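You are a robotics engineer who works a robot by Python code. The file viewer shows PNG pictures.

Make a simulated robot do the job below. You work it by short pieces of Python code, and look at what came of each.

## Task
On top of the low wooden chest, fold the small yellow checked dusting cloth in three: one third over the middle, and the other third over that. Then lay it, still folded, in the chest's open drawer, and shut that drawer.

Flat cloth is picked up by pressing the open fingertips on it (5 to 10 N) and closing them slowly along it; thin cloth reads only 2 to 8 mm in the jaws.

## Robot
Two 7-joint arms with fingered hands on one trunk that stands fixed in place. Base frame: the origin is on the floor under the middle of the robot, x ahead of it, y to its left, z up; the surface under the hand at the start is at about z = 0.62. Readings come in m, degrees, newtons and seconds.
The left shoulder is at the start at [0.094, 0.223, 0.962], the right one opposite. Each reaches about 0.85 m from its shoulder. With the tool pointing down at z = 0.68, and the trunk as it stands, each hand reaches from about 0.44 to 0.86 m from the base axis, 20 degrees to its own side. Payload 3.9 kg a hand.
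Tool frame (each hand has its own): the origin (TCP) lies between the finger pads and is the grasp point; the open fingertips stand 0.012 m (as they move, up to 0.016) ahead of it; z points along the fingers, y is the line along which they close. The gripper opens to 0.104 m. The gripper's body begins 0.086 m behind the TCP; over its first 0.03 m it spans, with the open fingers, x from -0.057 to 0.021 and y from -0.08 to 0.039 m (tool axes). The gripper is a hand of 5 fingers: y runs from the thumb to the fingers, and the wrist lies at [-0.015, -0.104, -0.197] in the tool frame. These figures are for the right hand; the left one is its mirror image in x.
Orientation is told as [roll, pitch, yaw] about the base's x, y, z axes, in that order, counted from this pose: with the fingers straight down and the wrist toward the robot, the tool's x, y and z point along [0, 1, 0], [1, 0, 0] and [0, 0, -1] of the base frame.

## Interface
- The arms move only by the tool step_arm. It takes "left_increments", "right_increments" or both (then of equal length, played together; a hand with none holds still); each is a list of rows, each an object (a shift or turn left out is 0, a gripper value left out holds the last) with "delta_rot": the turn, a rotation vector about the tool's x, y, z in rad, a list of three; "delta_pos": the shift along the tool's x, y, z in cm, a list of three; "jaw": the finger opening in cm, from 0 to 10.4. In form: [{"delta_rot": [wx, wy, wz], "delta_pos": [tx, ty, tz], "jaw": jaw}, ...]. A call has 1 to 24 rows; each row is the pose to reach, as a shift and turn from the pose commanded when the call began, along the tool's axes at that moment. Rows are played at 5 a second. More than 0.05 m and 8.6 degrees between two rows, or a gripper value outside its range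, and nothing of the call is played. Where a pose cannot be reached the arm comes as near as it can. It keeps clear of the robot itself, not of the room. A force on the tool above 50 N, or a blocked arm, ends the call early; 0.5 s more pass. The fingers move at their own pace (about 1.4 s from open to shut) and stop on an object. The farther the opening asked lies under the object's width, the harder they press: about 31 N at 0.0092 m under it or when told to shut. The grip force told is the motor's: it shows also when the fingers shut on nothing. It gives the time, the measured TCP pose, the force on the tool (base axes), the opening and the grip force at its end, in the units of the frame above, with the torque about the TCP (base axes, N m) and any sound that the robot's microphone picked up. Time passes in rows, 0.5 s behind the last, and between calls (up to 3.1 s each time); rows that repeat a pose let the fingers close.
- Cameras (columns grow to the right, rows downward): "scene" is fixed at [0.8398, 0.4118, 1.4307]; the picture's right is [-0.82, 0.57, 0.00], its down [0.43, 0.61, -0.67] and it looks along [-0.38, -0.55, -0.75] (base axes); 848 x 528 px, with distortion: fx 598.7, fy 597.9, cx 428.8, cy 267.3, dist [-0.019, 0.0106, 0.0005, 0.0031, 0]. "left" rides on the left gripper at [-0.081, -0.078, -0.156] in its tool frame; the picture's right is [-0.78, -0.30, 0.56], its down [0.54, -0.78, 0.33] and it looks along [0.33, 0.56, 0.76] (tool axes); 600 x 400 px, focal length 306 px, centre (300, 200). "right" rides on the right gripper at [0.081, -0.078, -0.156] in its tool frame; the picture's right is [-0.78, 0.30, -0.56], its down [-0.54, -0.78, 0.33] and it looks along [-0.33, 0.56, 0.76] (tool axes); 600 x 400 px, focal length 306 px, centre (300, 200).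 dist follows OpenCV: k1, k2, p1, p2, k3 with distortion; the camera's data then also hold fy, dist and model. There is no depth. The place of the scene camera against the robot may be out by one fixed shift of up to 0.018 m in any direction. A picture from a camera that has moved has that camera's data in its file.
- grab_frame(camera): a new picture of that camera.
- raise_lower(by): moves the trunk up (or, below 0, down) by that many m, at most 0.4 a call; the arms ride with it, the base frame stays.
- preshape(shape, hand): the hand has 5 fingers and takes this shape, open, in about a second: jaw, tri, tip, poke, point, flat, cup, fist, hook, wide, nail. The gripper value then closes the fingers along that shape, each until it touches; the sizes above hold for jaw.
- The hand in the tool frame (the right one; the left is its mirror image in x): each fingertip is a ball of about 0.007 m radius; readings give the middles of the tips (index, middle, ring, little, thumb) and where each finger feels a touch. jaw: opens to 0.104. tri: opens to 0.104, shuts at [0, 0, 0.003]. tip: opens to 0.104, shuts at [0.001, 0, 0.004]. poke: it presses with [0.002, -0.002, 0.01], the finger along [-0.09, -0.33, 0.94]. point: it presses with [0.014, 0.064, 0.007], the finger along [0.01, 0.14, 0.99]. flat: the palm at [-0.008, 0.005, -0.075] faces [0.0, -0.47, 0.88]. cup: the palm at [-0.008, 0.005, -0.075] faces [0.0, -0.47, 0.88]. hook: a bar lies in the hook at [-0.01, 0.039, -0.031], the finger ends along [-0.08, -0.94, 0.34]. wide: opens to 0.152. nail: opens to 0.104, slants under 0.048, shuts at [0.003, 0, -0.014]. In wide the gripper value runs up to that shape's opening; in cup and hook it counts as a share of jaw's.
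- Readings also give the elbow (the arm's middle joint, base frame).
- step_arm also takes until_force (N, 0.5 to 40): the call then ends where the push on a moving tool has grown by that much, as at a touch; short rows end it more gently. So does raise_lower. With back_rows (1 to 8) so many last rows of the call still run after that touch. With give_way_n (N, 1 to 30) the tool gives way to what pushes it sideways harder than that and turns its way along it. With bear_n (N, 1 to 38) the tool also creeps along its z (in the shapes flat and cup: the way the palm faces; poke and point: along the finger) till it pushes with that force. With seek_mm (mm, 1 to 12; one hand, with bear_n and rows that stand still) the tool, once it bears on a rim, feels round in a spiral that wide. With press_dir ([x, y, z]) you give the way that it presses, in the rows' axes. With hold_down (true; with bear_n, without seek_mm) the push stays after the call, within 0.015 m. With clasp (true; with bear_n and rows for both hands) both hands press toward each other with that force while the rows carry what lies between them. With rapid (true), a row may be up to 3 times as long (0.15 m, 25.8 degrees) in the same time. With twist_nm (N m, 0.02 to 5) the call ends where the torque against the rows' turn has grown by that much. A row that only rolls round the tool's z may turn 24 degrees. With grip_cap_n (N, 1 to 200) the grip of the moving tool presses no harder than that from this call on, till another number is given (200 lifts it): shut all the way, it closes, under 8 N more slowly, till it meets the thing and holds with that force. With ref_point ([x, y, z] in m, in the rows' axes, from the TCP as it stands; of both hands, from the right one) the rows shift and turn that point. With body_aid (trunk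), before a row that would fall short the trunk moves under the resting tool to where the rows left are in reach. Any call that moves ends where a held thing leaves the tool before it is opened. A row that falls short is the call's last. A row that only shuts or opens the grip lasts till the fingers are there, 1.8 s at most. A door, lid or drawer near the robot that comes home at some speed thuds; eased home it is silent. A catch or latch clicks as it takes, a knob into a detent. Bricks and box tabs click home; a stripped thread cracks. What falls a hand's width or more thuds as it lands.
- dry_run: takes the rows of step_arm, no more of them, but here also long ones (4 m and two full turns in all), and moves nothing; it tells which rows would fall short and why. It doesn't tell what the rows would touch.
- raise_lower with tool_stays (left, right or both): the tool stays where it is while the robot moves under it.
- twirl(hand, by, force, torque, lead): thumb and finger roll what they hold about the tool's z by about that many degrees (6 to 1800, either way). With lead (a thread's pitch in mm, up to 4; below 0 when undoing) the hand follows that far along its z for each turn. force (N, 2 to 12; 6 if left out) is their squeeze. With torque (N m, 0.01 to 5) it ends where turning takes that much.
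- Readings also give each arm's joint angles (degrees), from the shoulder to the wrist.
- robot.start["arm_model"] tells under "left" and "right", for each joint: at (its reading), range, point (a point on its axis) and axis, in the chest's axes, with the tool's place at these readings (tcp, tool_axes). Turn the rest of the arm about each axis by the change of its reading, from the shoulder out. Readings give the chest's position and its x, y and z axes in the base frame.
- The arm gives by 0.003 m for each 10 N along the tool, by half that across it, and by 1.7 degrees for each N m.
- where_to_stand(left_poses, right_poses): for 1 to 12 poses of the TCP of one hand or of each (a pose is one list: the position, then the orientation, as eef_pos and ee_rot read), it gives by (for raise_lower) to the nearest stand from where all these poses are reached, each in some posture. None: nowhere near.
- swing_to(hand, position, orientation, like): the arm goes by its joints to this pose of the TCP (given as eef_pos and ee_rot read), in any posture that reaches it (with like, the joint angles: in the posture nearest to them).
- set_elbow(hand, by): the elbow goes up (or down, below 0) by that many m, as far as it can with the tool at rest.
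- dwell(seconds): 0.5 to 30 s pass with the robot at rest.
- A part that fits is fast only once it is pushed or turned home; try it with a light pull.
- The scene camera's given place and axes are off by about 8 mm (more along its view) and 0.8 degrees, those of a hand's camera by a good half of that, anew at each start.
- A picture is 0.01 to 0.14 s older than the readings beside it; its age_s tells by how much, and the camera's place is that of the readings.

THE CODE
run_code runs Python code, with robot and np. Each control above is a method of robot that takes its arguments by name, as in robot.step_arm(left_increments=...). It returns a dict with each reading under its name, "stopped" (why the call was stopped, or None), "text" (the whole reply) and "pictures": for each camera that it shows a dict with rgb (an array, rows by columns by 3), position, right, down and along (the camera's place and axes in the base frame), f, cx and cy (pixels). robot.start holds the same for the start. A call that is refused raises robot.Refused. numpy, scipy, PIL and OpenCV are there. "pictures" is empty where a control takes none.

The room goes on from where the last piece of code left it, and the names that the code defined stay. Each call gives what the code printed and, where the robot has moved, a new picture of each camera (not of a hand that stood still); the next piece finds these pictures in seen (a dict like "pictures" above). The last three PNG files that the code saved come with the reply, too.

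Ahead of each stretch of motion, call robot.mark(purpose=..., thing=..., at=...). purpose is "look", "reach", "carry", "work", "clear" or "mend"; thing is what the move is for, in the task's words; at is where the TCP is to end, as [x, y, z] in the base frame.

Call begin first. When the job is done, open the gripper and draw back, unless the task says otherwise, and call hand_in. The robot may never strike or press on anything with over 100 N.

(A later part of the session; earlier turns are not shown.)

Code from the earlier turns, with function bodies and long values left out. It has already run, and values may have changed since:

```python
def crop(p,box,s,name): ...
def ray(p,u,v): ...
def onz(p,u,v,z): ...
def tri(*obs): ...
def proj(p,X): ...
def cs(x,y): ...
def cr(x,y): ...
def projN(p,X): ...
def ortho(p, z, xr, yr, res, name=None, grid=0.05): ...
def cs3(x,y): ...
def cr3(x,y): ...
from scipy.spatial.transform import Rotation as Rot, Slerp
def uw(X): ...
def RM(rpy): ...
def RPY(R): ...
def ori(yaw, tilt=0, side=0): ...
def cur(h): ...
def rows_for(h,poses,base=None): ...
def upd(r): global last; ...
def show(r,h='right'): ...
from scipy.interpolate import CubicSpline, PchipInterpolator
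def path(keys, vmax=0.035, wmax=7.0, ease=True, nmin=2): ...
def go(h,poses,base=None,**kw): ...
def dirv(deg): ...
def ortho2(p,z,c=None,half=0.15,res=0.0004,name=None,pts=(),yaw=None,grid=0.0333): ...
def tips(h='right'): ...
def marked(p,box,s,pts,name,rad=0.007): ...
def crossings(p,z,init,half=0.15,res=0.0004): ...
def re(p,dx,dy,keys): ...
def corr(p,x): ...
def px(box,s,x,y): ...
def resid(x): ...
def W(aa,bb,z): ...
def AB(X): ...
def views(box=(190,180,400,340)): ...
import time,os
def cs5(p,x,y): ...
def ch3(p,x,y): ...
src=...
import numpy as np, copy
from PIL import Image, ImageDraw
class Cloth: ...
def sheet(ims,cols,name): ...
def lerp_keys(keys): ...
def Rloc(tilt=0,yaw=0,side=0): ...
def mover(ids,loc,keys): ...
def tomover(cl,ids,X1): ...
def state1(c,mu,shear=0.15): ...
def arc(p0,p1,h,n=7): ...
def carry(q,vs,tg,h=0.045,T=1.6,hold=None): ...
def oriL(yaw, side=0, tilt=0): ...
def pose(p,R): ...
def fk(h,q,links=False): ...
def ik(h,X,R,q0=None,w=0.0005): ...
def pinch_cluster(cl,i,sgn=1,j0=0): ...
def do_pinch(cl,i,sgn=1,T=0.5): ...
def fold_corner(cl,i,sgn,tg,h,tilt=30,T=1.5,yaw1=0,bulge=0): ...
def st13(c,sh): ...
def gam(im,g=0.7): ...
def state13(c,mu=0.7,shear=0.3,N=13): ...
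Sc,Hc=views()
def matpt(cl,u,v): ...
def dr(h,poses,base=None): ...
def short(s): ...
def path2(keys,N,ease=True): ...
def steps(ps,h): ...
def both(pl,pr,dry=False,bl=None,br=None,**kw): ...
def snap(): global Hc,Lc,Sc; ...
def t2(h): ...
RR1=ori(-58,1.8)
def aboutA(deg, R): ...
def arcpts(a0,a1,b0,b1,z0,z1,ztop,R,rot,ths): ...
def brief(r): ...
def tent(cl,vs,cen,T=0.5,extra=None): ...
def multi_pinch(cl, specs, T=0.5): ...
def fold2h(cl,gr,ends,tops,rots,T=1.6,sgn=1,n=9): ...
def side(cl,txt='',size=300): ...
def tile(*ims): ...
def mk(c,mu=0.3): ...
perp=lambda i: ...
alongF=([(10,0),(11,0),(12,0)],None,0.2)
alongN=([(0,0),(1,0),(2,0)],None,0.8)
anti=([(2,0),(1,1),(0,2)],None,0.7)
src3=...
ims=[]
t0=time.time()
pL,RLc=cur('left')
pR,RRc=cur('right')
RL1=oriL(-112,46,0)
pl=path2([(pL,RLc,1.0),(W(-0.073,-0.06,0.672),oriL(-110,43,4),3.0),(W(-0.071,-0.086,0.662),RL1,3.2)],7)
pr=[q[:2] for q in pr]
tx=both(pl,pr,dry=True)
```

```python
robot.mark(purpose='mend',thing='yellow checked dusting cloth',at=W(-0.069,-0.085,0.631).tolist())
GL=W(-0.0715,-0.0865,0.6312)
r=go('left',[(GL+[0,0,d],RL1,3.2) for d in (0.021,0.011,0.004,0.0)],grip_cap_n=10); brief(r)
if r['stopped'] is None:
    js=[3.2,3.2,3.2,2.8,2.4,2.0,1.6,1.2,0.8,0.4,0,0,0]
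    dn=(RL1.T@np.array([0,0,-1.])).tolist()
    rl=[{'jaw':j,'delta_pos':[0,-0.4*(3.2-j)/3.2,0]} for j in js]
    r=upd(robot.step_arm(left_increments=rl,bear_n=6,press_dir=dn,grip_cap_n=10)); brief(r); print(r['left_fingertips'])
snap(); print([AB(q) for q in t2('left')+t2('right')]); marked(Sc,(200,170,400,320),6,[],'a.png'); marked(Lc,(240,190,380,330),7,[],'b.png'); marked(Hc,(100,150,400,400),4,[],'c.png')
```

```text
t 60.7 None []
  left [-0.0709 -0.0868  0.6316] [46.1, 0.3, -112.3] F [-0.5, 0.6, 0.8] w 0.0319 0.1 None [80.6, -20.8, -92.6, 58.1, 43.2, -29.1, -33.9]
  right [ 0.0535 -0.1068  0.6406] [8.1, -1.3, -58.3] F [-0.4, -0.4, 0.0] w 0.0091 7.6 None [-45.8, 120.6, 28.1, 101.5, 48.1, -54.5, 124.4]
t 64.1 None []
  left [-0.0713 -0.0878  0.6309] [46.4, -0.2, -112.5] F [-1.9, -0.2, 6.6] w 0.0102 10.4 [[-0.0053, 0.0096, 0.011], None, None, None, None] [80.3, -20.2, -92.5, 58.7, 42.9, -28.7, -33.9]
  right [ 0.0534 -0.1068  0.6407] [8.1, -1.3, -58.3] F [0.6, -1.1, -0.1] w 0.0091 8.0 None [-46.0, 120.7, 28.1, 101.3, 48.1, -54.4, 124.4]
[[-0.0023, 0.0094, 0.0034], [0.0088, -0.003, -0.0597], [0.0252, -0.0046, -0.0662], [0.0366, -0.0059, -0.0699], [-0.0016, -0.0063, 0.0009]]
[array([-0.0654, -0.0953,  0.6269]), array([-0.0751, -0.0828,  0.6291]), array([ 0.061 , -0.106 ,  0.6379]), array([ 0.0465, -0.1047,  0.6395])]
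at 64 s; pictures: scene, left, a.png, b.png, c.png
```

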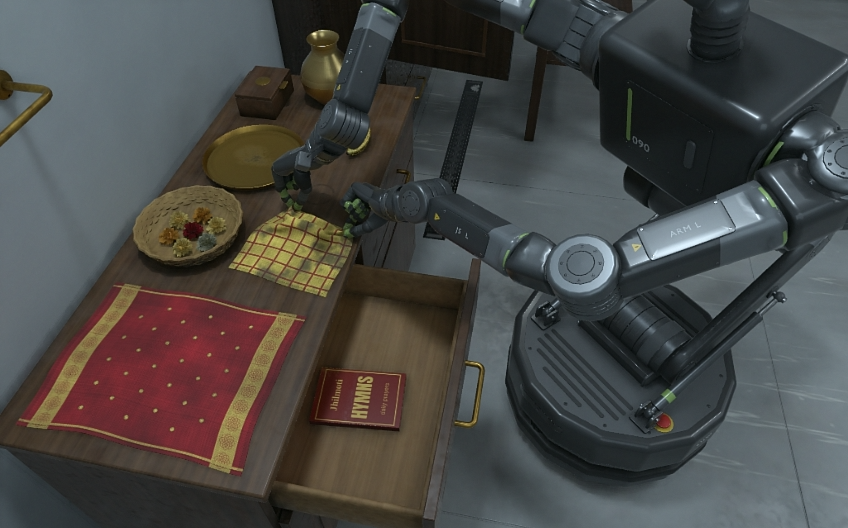

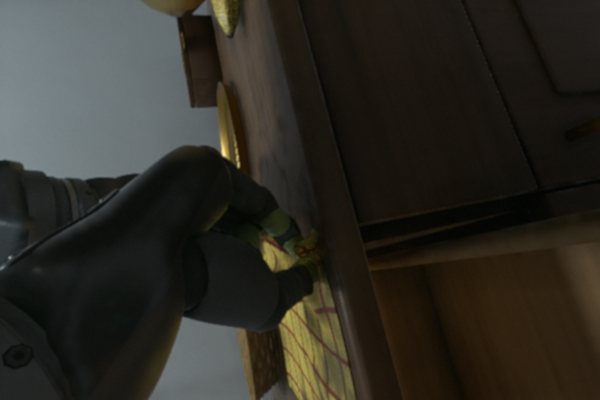

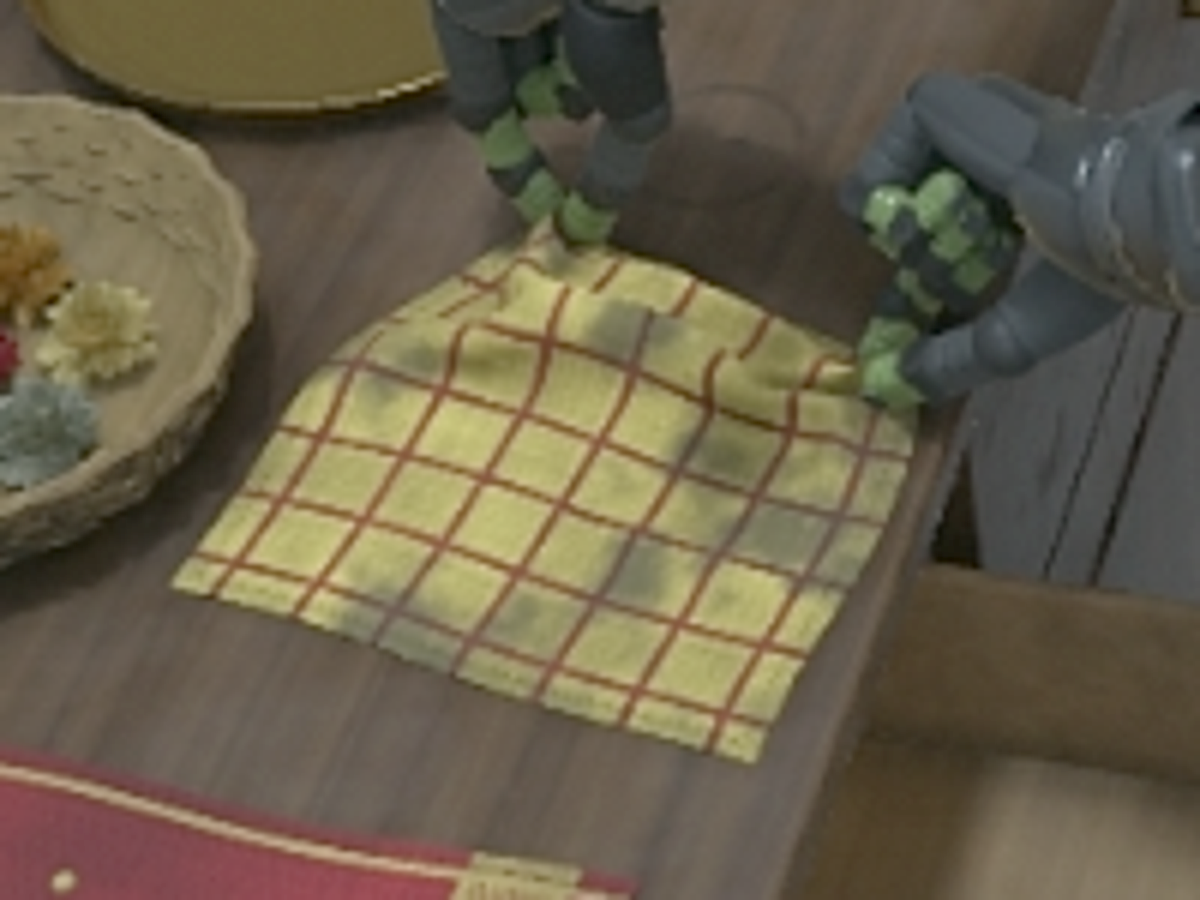

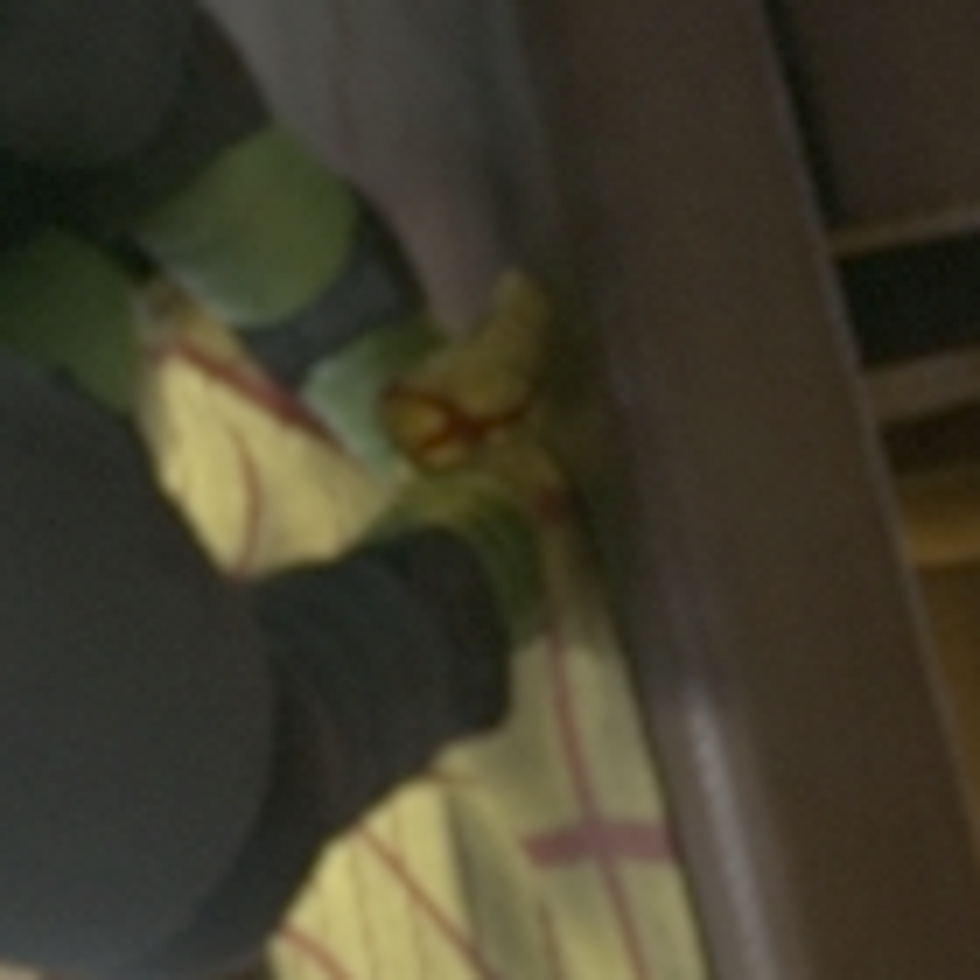

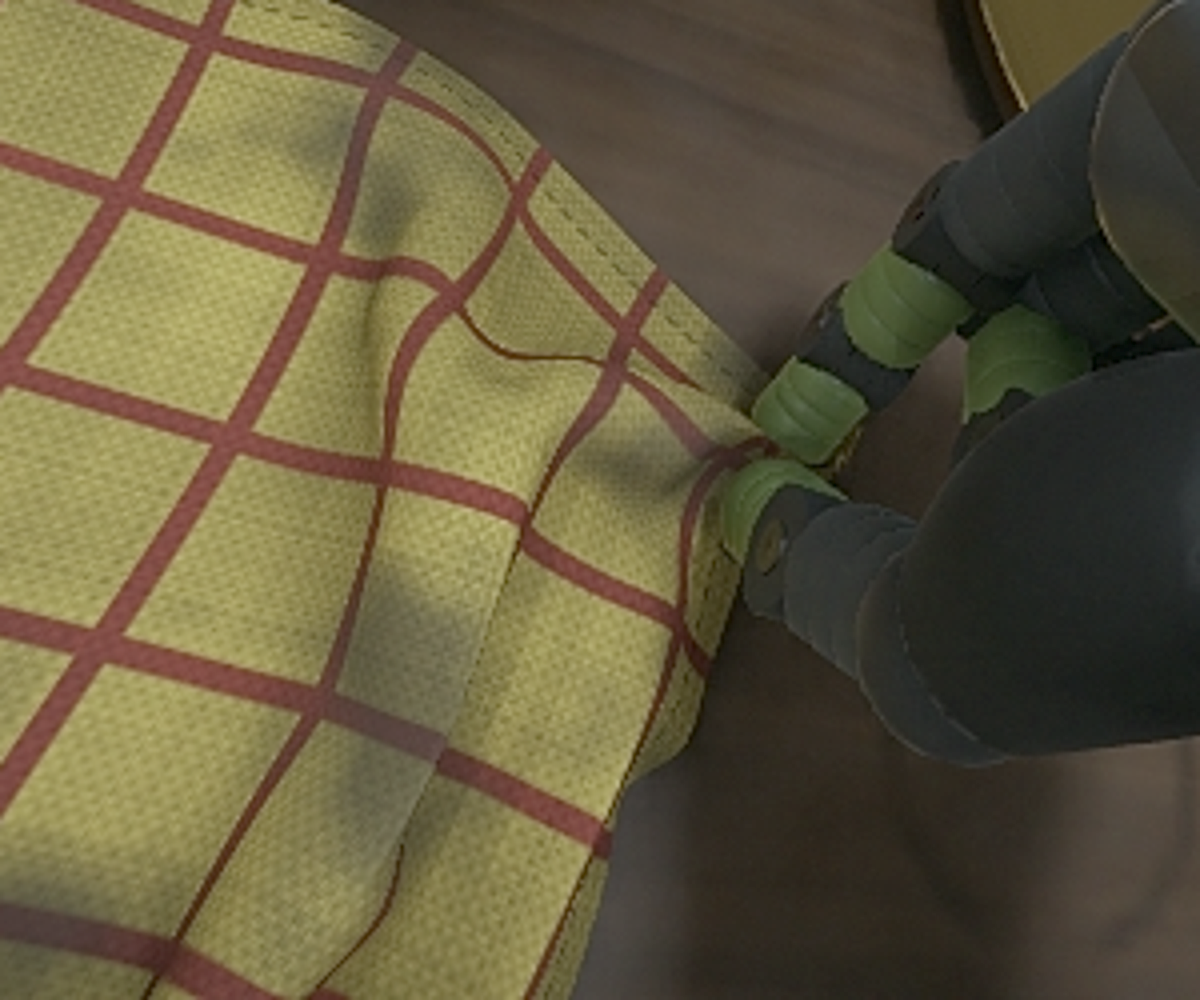

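```python
gam(ortho2(Sc,0.623,pts=t2('left')+t2('right'))).save('a.png')
pL,RLc=cur('left'); pR,RRc=cur('right')
KL=[(pL,RLc,0),(W(-0.071,-0.088,0.650),aboutA(6,RL1),0),(W(-0.071,-0.080,0.668),aboutA(16,RL1),0),(W(-0.071,-0.064,0.676),aboutA(28,RL1),0),(W(-0.071,-0.046,0.668),aboutA(42,RL1),0),(W(-0.071,-0.034,0.652),aboutA(55,RL1),0)]
KR=[(pR,RRc,0),(W(0.052,-0.102,0.662),aboutA(-3,RR1),0),(W(0.052,-0.086,0.680),aboutA(5,RR1),0),(W(0.052,-0.064,0.688),aboutA(13,RR1),0),(W(0.052,-0.042,0.678),aboutA(19,RR1),0),(W(0.052,-0.028,0.657),aboutA(22,RR1),0)]
def sync(K,n):
    P=np.array([k[0] for k in K]); s=np.arange(len(K)); f=CubicSpline(s,P,bc_type='natural'); sl=Slerp(s,Rot.from_matrix([k[1] for k in K]))
    return [(f(v),sl(v).as_matrix()) for v in np.arange(1,(len(K)-1)*n+1)/n]
AL,AR=sync(KL,3),sync(KR,3)
print(both(AL,AR,dry=True).split('left fingertips')[0],[round(np.linalg.norm(x[0]-y[0]),3) for x,y in zip(AL,AR)])
p,R=AL[-1]
for nm,v in {'cam':[-0.081,-0.078,-0.156],'thumb base':[-0.021,-0.08,-0.086],'thumb mcp':[-0.012,-0.055,-0.045],'thumb ip':[-0.009,-0.035,-0.02],'wrist':[0.015,-0.104,-0.197],'ulnar':[0.058,0.04,-0.05]}.items(): print(nm,AB(p+R@np.array(v)))
```

```text
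every row is in reach
 [np.float64(0.126), np.float64(0.125), np.float64(0.124), np.float64(0.124), np.float64(0.124), np.float64(0.124), np.float64(0.124), np.float64(0.124), np.float64(0.124), np.float64(0.124), np.float64(0.124), np.float64(0.123), np.float64(0.123), np.float64(0.123), np.float64(0.123)]
cam [-0.2546 -0.0086  0.7031]
thumb base [-0.1788  0.0168  0.6572]
thumb mcp [-0.1352 -0.0019  0.6456]
thumb ip [-0.1075 -0.0176  0.6416]
wrist [-0.2378  0.0955  0.7245]
ulnar [-0.0454  0.0108  0.7213]
at 64 s; pictures: scene, a.png
```

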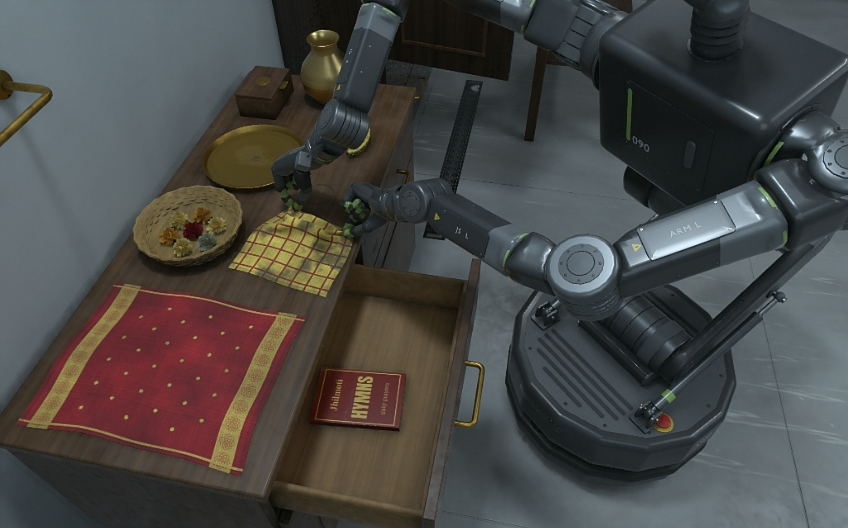

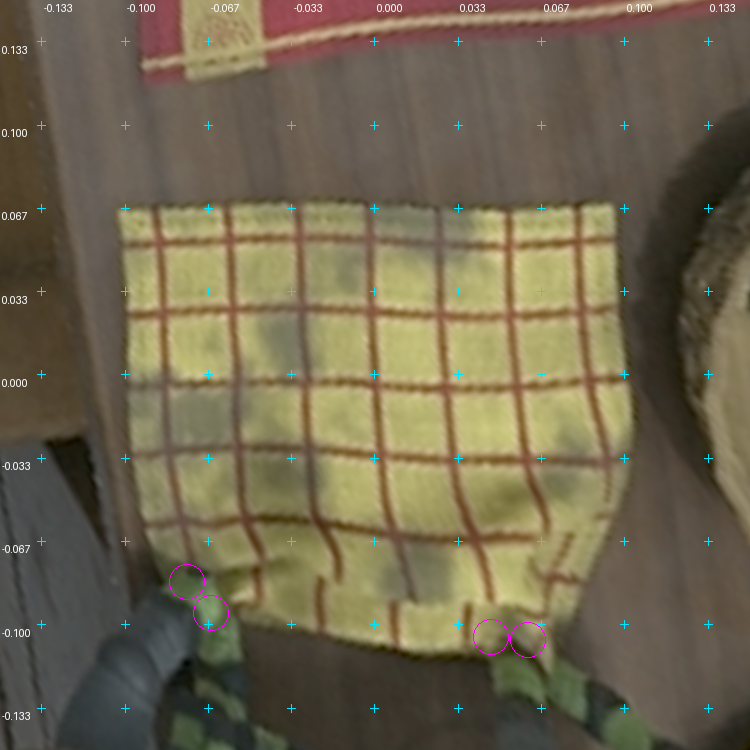

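```python
KL=[(pL,RLc,0),(W(-0.071,-0.088,0.650),aboutA(6,RL1),0),(W(-0.069,-0.078,0.668),aboutA(16,RL1),0),(W(-0.067,-0.061,0.676),aboutA(28,RL1),0),(W(-0.066,-0.043,0.668),aboutA(42,RL1),0),(W(-0.066,-0.031,0.652),aboutA(55,RL1),0)]
KR=[(pR,RRc,0),(W(0.052,-0.102,0.662),aboutA(-3,RR1),0),(W(0.054,-0.085,0.680),aboutA(5,RR1),0),(W(0.056,-0.062,0.688),aboutA(13,RR1),0),(W(0.057,-0.040,0.678),aboutA(18,RR1),0),(W(0.057,-0.026,0.657),aboutA(20,RR1),0)]
AL,AR=sync(KL,3),sync(KR,3)
robot.mark(purpose='work',thing='yellow checked dusting cloth',at=AR[-1][0].tolist())
r=both(AL[:10],AR[:10],bl=(pL-[0,0,0.0015],RLc)); brief(r)
snap(); print([AB(q) for q in t2('left')+t2('right')]); marked(Sc,(200,170,400,320),6,[],'a.png'); marked(Lc,(220,140,440,400),4,[],'b.png'); marked(Hc,(50,100,400,400),3,[],'c.png')
```

```text
t 66.6 None []
  left [-0.0685 -0.0507  0.6735] [26.6, -26.6, -107.1] F [0.2, 0.7, -0.5] w 0.0067 4.6 None [80.3, -14.5, -80.1, 51.4, 105.0, -26.2, -75.7]
  right [ 0.0558 -0.0543  0.6876] [-14.8, -2.5, -57.5] F [0.2, 0.0, 0.4] w 0.0091 8.2 None [-50.3, 141.1, 35.3, 83.0, 73.3, -71.7, 100.3]
[array([-0.0636, -0.0561,  0.6739]), array([-0.0706, -0.0451,  0.6673]), array([ 0.0634, -0.0546,  0.6847]), array([ 0.0489, -0.0528,  0.6856])]
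at 67 s; pictures: scene, right, left, a.png, b.png, c.png
```

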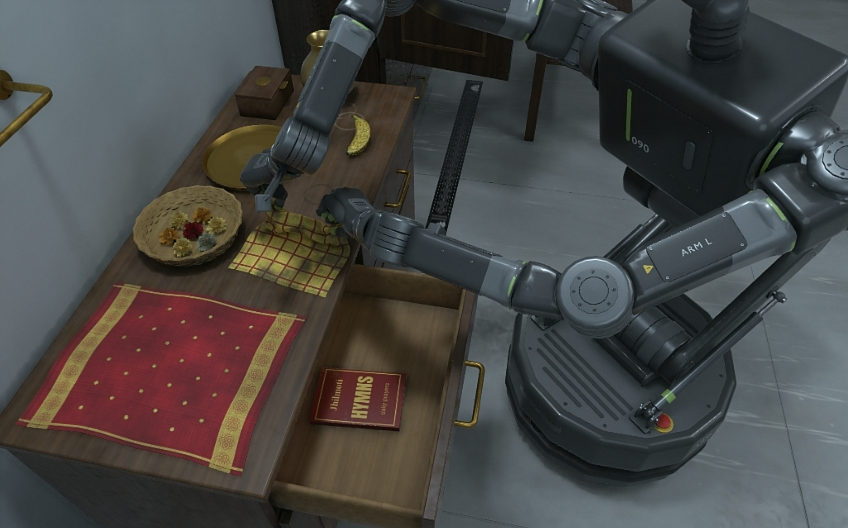

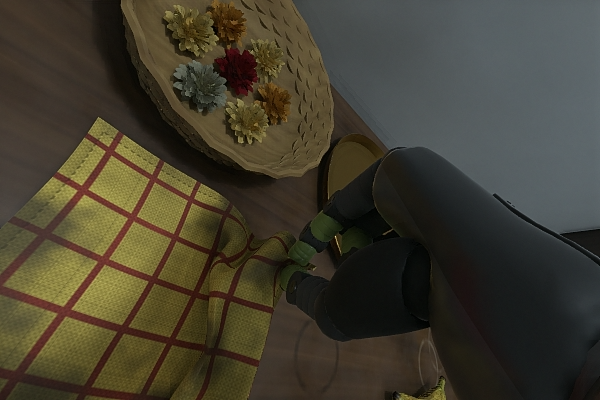

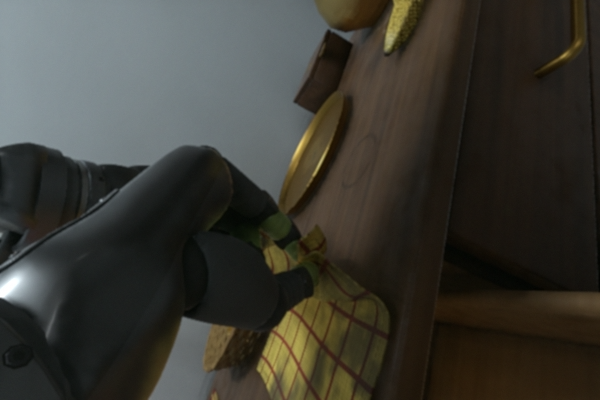

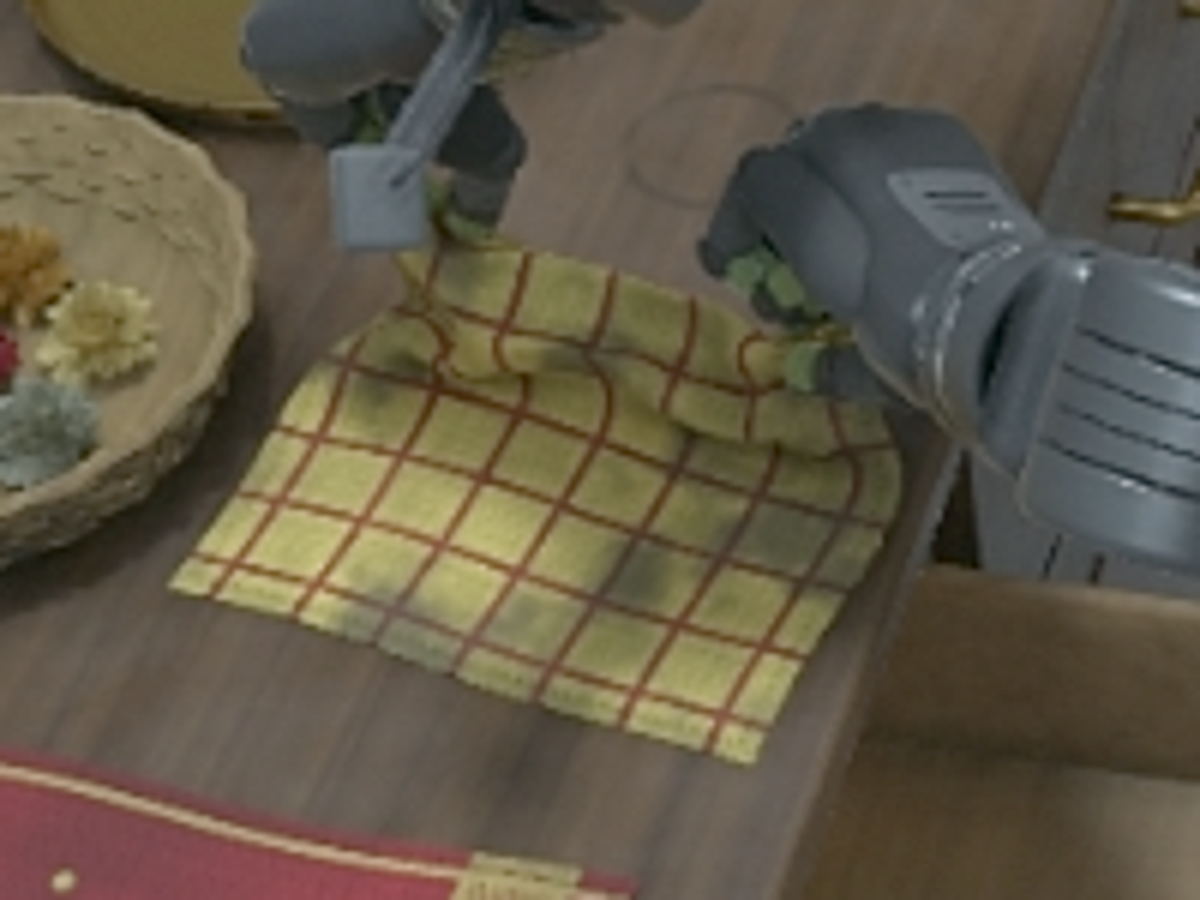

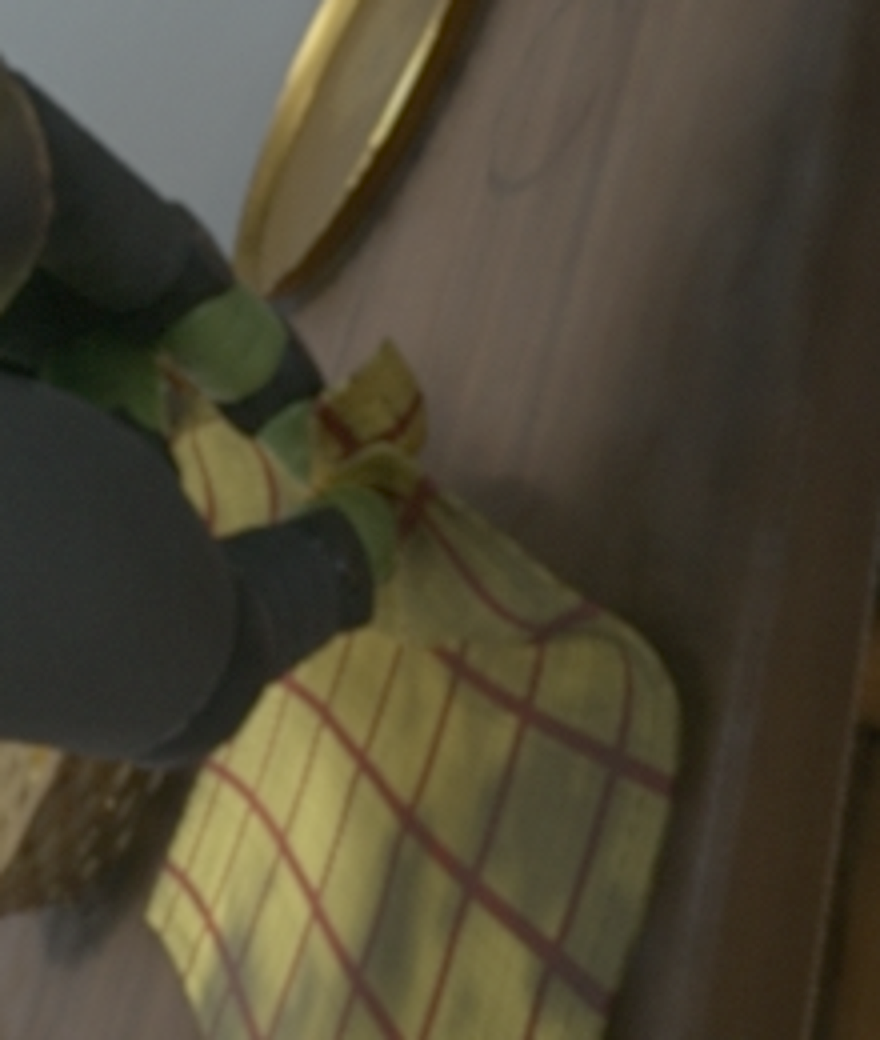

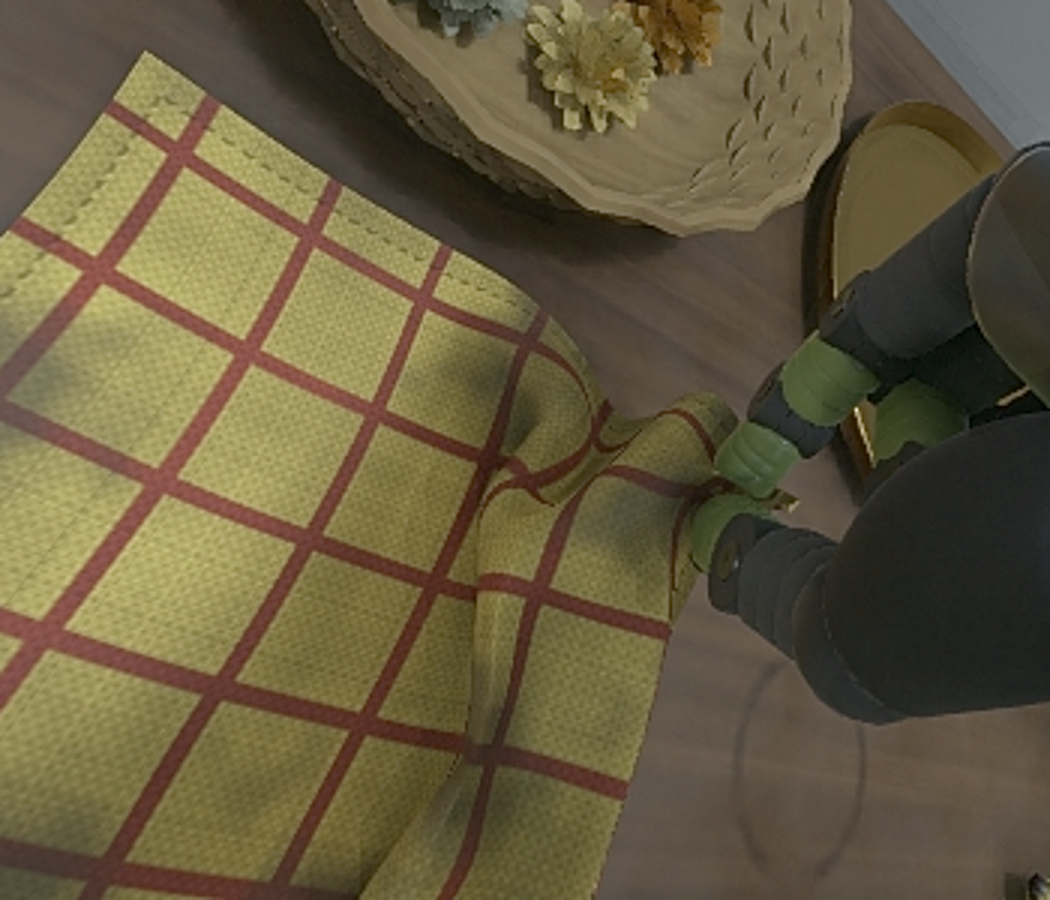

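```python
def P_(p,box,s,x,y): return (p,box[0]+x/s-0.5,box[1]+y/s-0.5)
for k,(s_,h_) in {'(4,3)':((515,422),(440,582)),'(4,5)':((505,328),(535,593)),'(4,6)':((528,255),(668,632)),'(3,3)':((598,447),(360,727)),'(3,5)':((595,347),(492,755)),'(3,6)':((613,273),(625,790)),'(4,2)':((483,480),(312,540)),'(5,3)':((432,393),(490,460)),'(6,3)':((348,368),(530,345))}.items():
    X,e=tri(P_(Sc,(200,170),6,*s_),P_(Hc,(50,100),3,*h_)); print(k,AB(X),e)
```

```text
(4,3) [ 0.0379 -0.0405  0.6125] [0.002, 0.002]
(4,5) [ 0.03   -0.0349  0.6614] [0.0004, 0.0004]
(4,6) [ 0.0304 -0.0548  0.6762] [0.0015, 0.0015]
(3,3) [ 0.0043 -0.0348  0.6185] [0.0012, 0.0012]
(3,5) [ 0.0033 -0.042   0.6561] [0.0004, 0.0004]
(3,6) [ 0.0038 -0.0594  0.6727] [0.0009, 0.0009]
(4,2) [ 0.0319 -0.0093  0.6172] [0.0004, 0.0004]
(5,3) [ 0.0674 -0.0388  0.6155] [0.0012, 0.0012]
(6,3) [ 0.096  -0.034   0.6205] [0.0, 0.0]
at 67 s; pictures: none, as the robot has not moved
```

```python
robot.mark(purpose='work',thing='yellow checked dusting cloth',at=W(0.057,-0.018,0.668).tolist())
pL,RLc=cur('left'); pR,RRc=cur('right')
KL=[(pL,RLc,0),(W(-0.067,-0.034,0.670),aboutA(46,RL1),0),(W(-0.066,-0.018,0.660),aboutA(60,RL1),0)]
KR=[(pR,RRc,0),(W(0.057,-0.034,0.683),aboutA(17,RR1),0),(W(0.057,-0.014,0.670),aboutA(18,RR1),0)]
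AL,AR=sync(KL,2),sync(KR,2)
tx=both(AL,AR,dry=True); print(tx.split('left fingertips')[0])
if 'every row' in tx:
    r=both(AL,AR); brief(r)
snap(); print([AB(q) for q in t2('left')+t2('right')]); marked(Sc,(200,170,400,320),6,[],'a.png'); marked(Lc,(220,140,440,400),4,[],'b.png'); marked(Hc,(50,100,400,400),3,[],'c.png')
```

```text
left hand would fall short: row 4 (row 4: joint 2 at its end (1 is at the shoulder); short by 0.004 m and 3.0 degrees; no clear posture reaches the last pose from here; it does with the tool turned by [21.0, -15.0, 16.0] degrees about the base axes; with body_aid the robot looks for a place from which the rows are in reach)

[array([-0.0636, -0.0561,  0.6739]), array([-0.0706, -0.0451,  0.6673]), array([ 0.0634, -0.0546,  0.6847]), array([ 0.0489, -0.0528,  0.6856])]
at 67 s; pictures: scene, a.png, b.png, c.png
```

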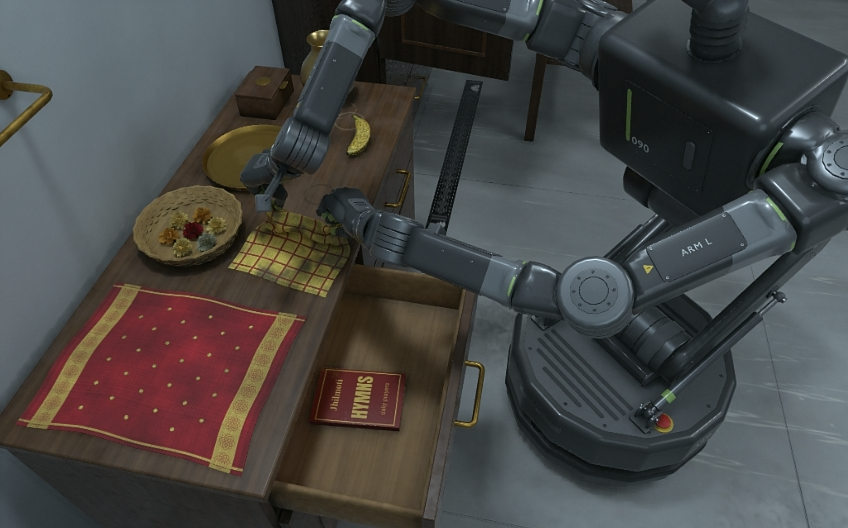

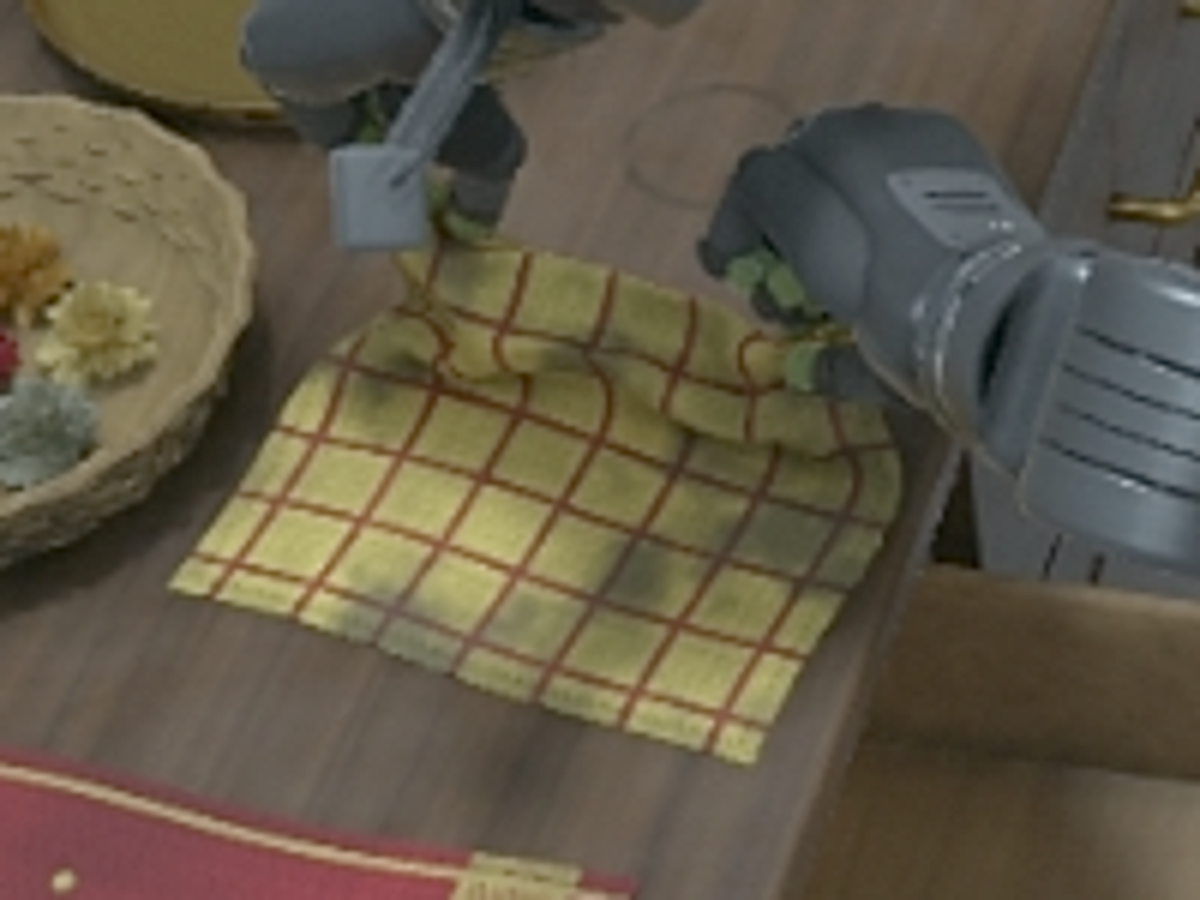

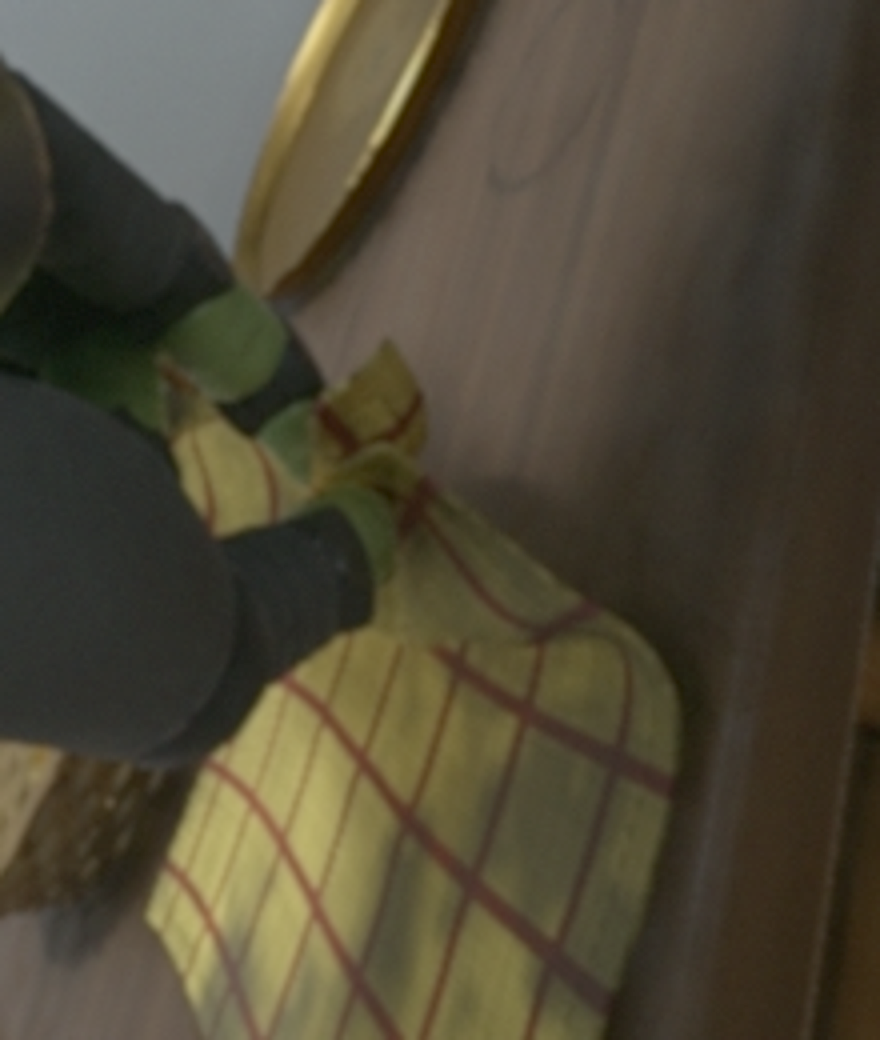

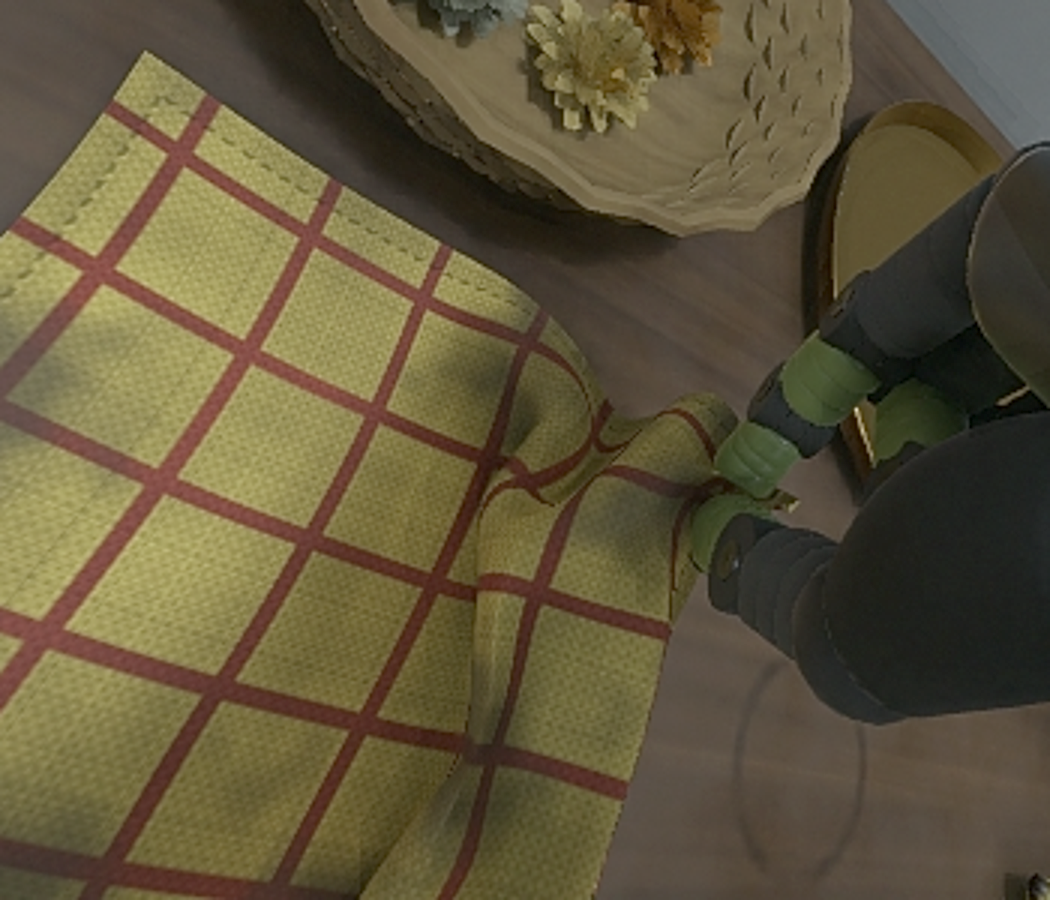

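```python
pL,RLc=cur('left'); pR,RRc=cur('right')
KL=[(pL,RLc,0),(W(-0.068,-0.034,0.670),aboutA(44,RL1),0),(W(-0.067,-0.018,0.660),aboutA(52,RL1),0)]
KR=[(pR,RRc,0),(W(0.056,-0.034,0.683),aboutA(17,RR1),0),(W(0.056,-0.014,0.670),aboutA(18,RR1),0)]
AL,AR=sync(KL,2),sync(KR,2)
tx=both(AL,AR,dry=True); print(tx.split('left fingertips')[0])
if 'every row' in tx:
    r=both(AL,AR); brief(r)
    snap(); print([AB(q) for q in t2('left')+t2('right')]); marked(Sc,(200,170,400,320),6,[],'a.png'); marked(Lc,(220,140,440,400),4,[],'b.png'); marked(Hc,(50,100,400,400),3,[],'c.png')
```

```text
every row is in reach

t 68.0 None []
  left [-0.0664 -0.0184  0.6588] [10.3, -41.0, -97.8] F [-1.7, 0.6, -0.3] w 0.0067 4.7 None [76.9, -20.2, -67.5, 26.7, 134.1, -43.0, -103.2]
  right [ 0.0566 -0.0154  0.6681] [-17.8, -2.6, -57.2] F [0.4, 0.4, 0.4] w 0.0091 8.4 None [-60.3, 146.4, 44.9, 70.9, 72.6, -76.4, 94.6]
[array([-0.0614, -0.0233,  0.661 ]), array([-0.0685, -0.0152,  0.6511]), array([ 0.0642, -0.0159,  0.6652]), array([ 0.0497, -0.0141,  0.6661])]
at 68 s; pictures: scene, right, left, a.png, b.png, c.png
```

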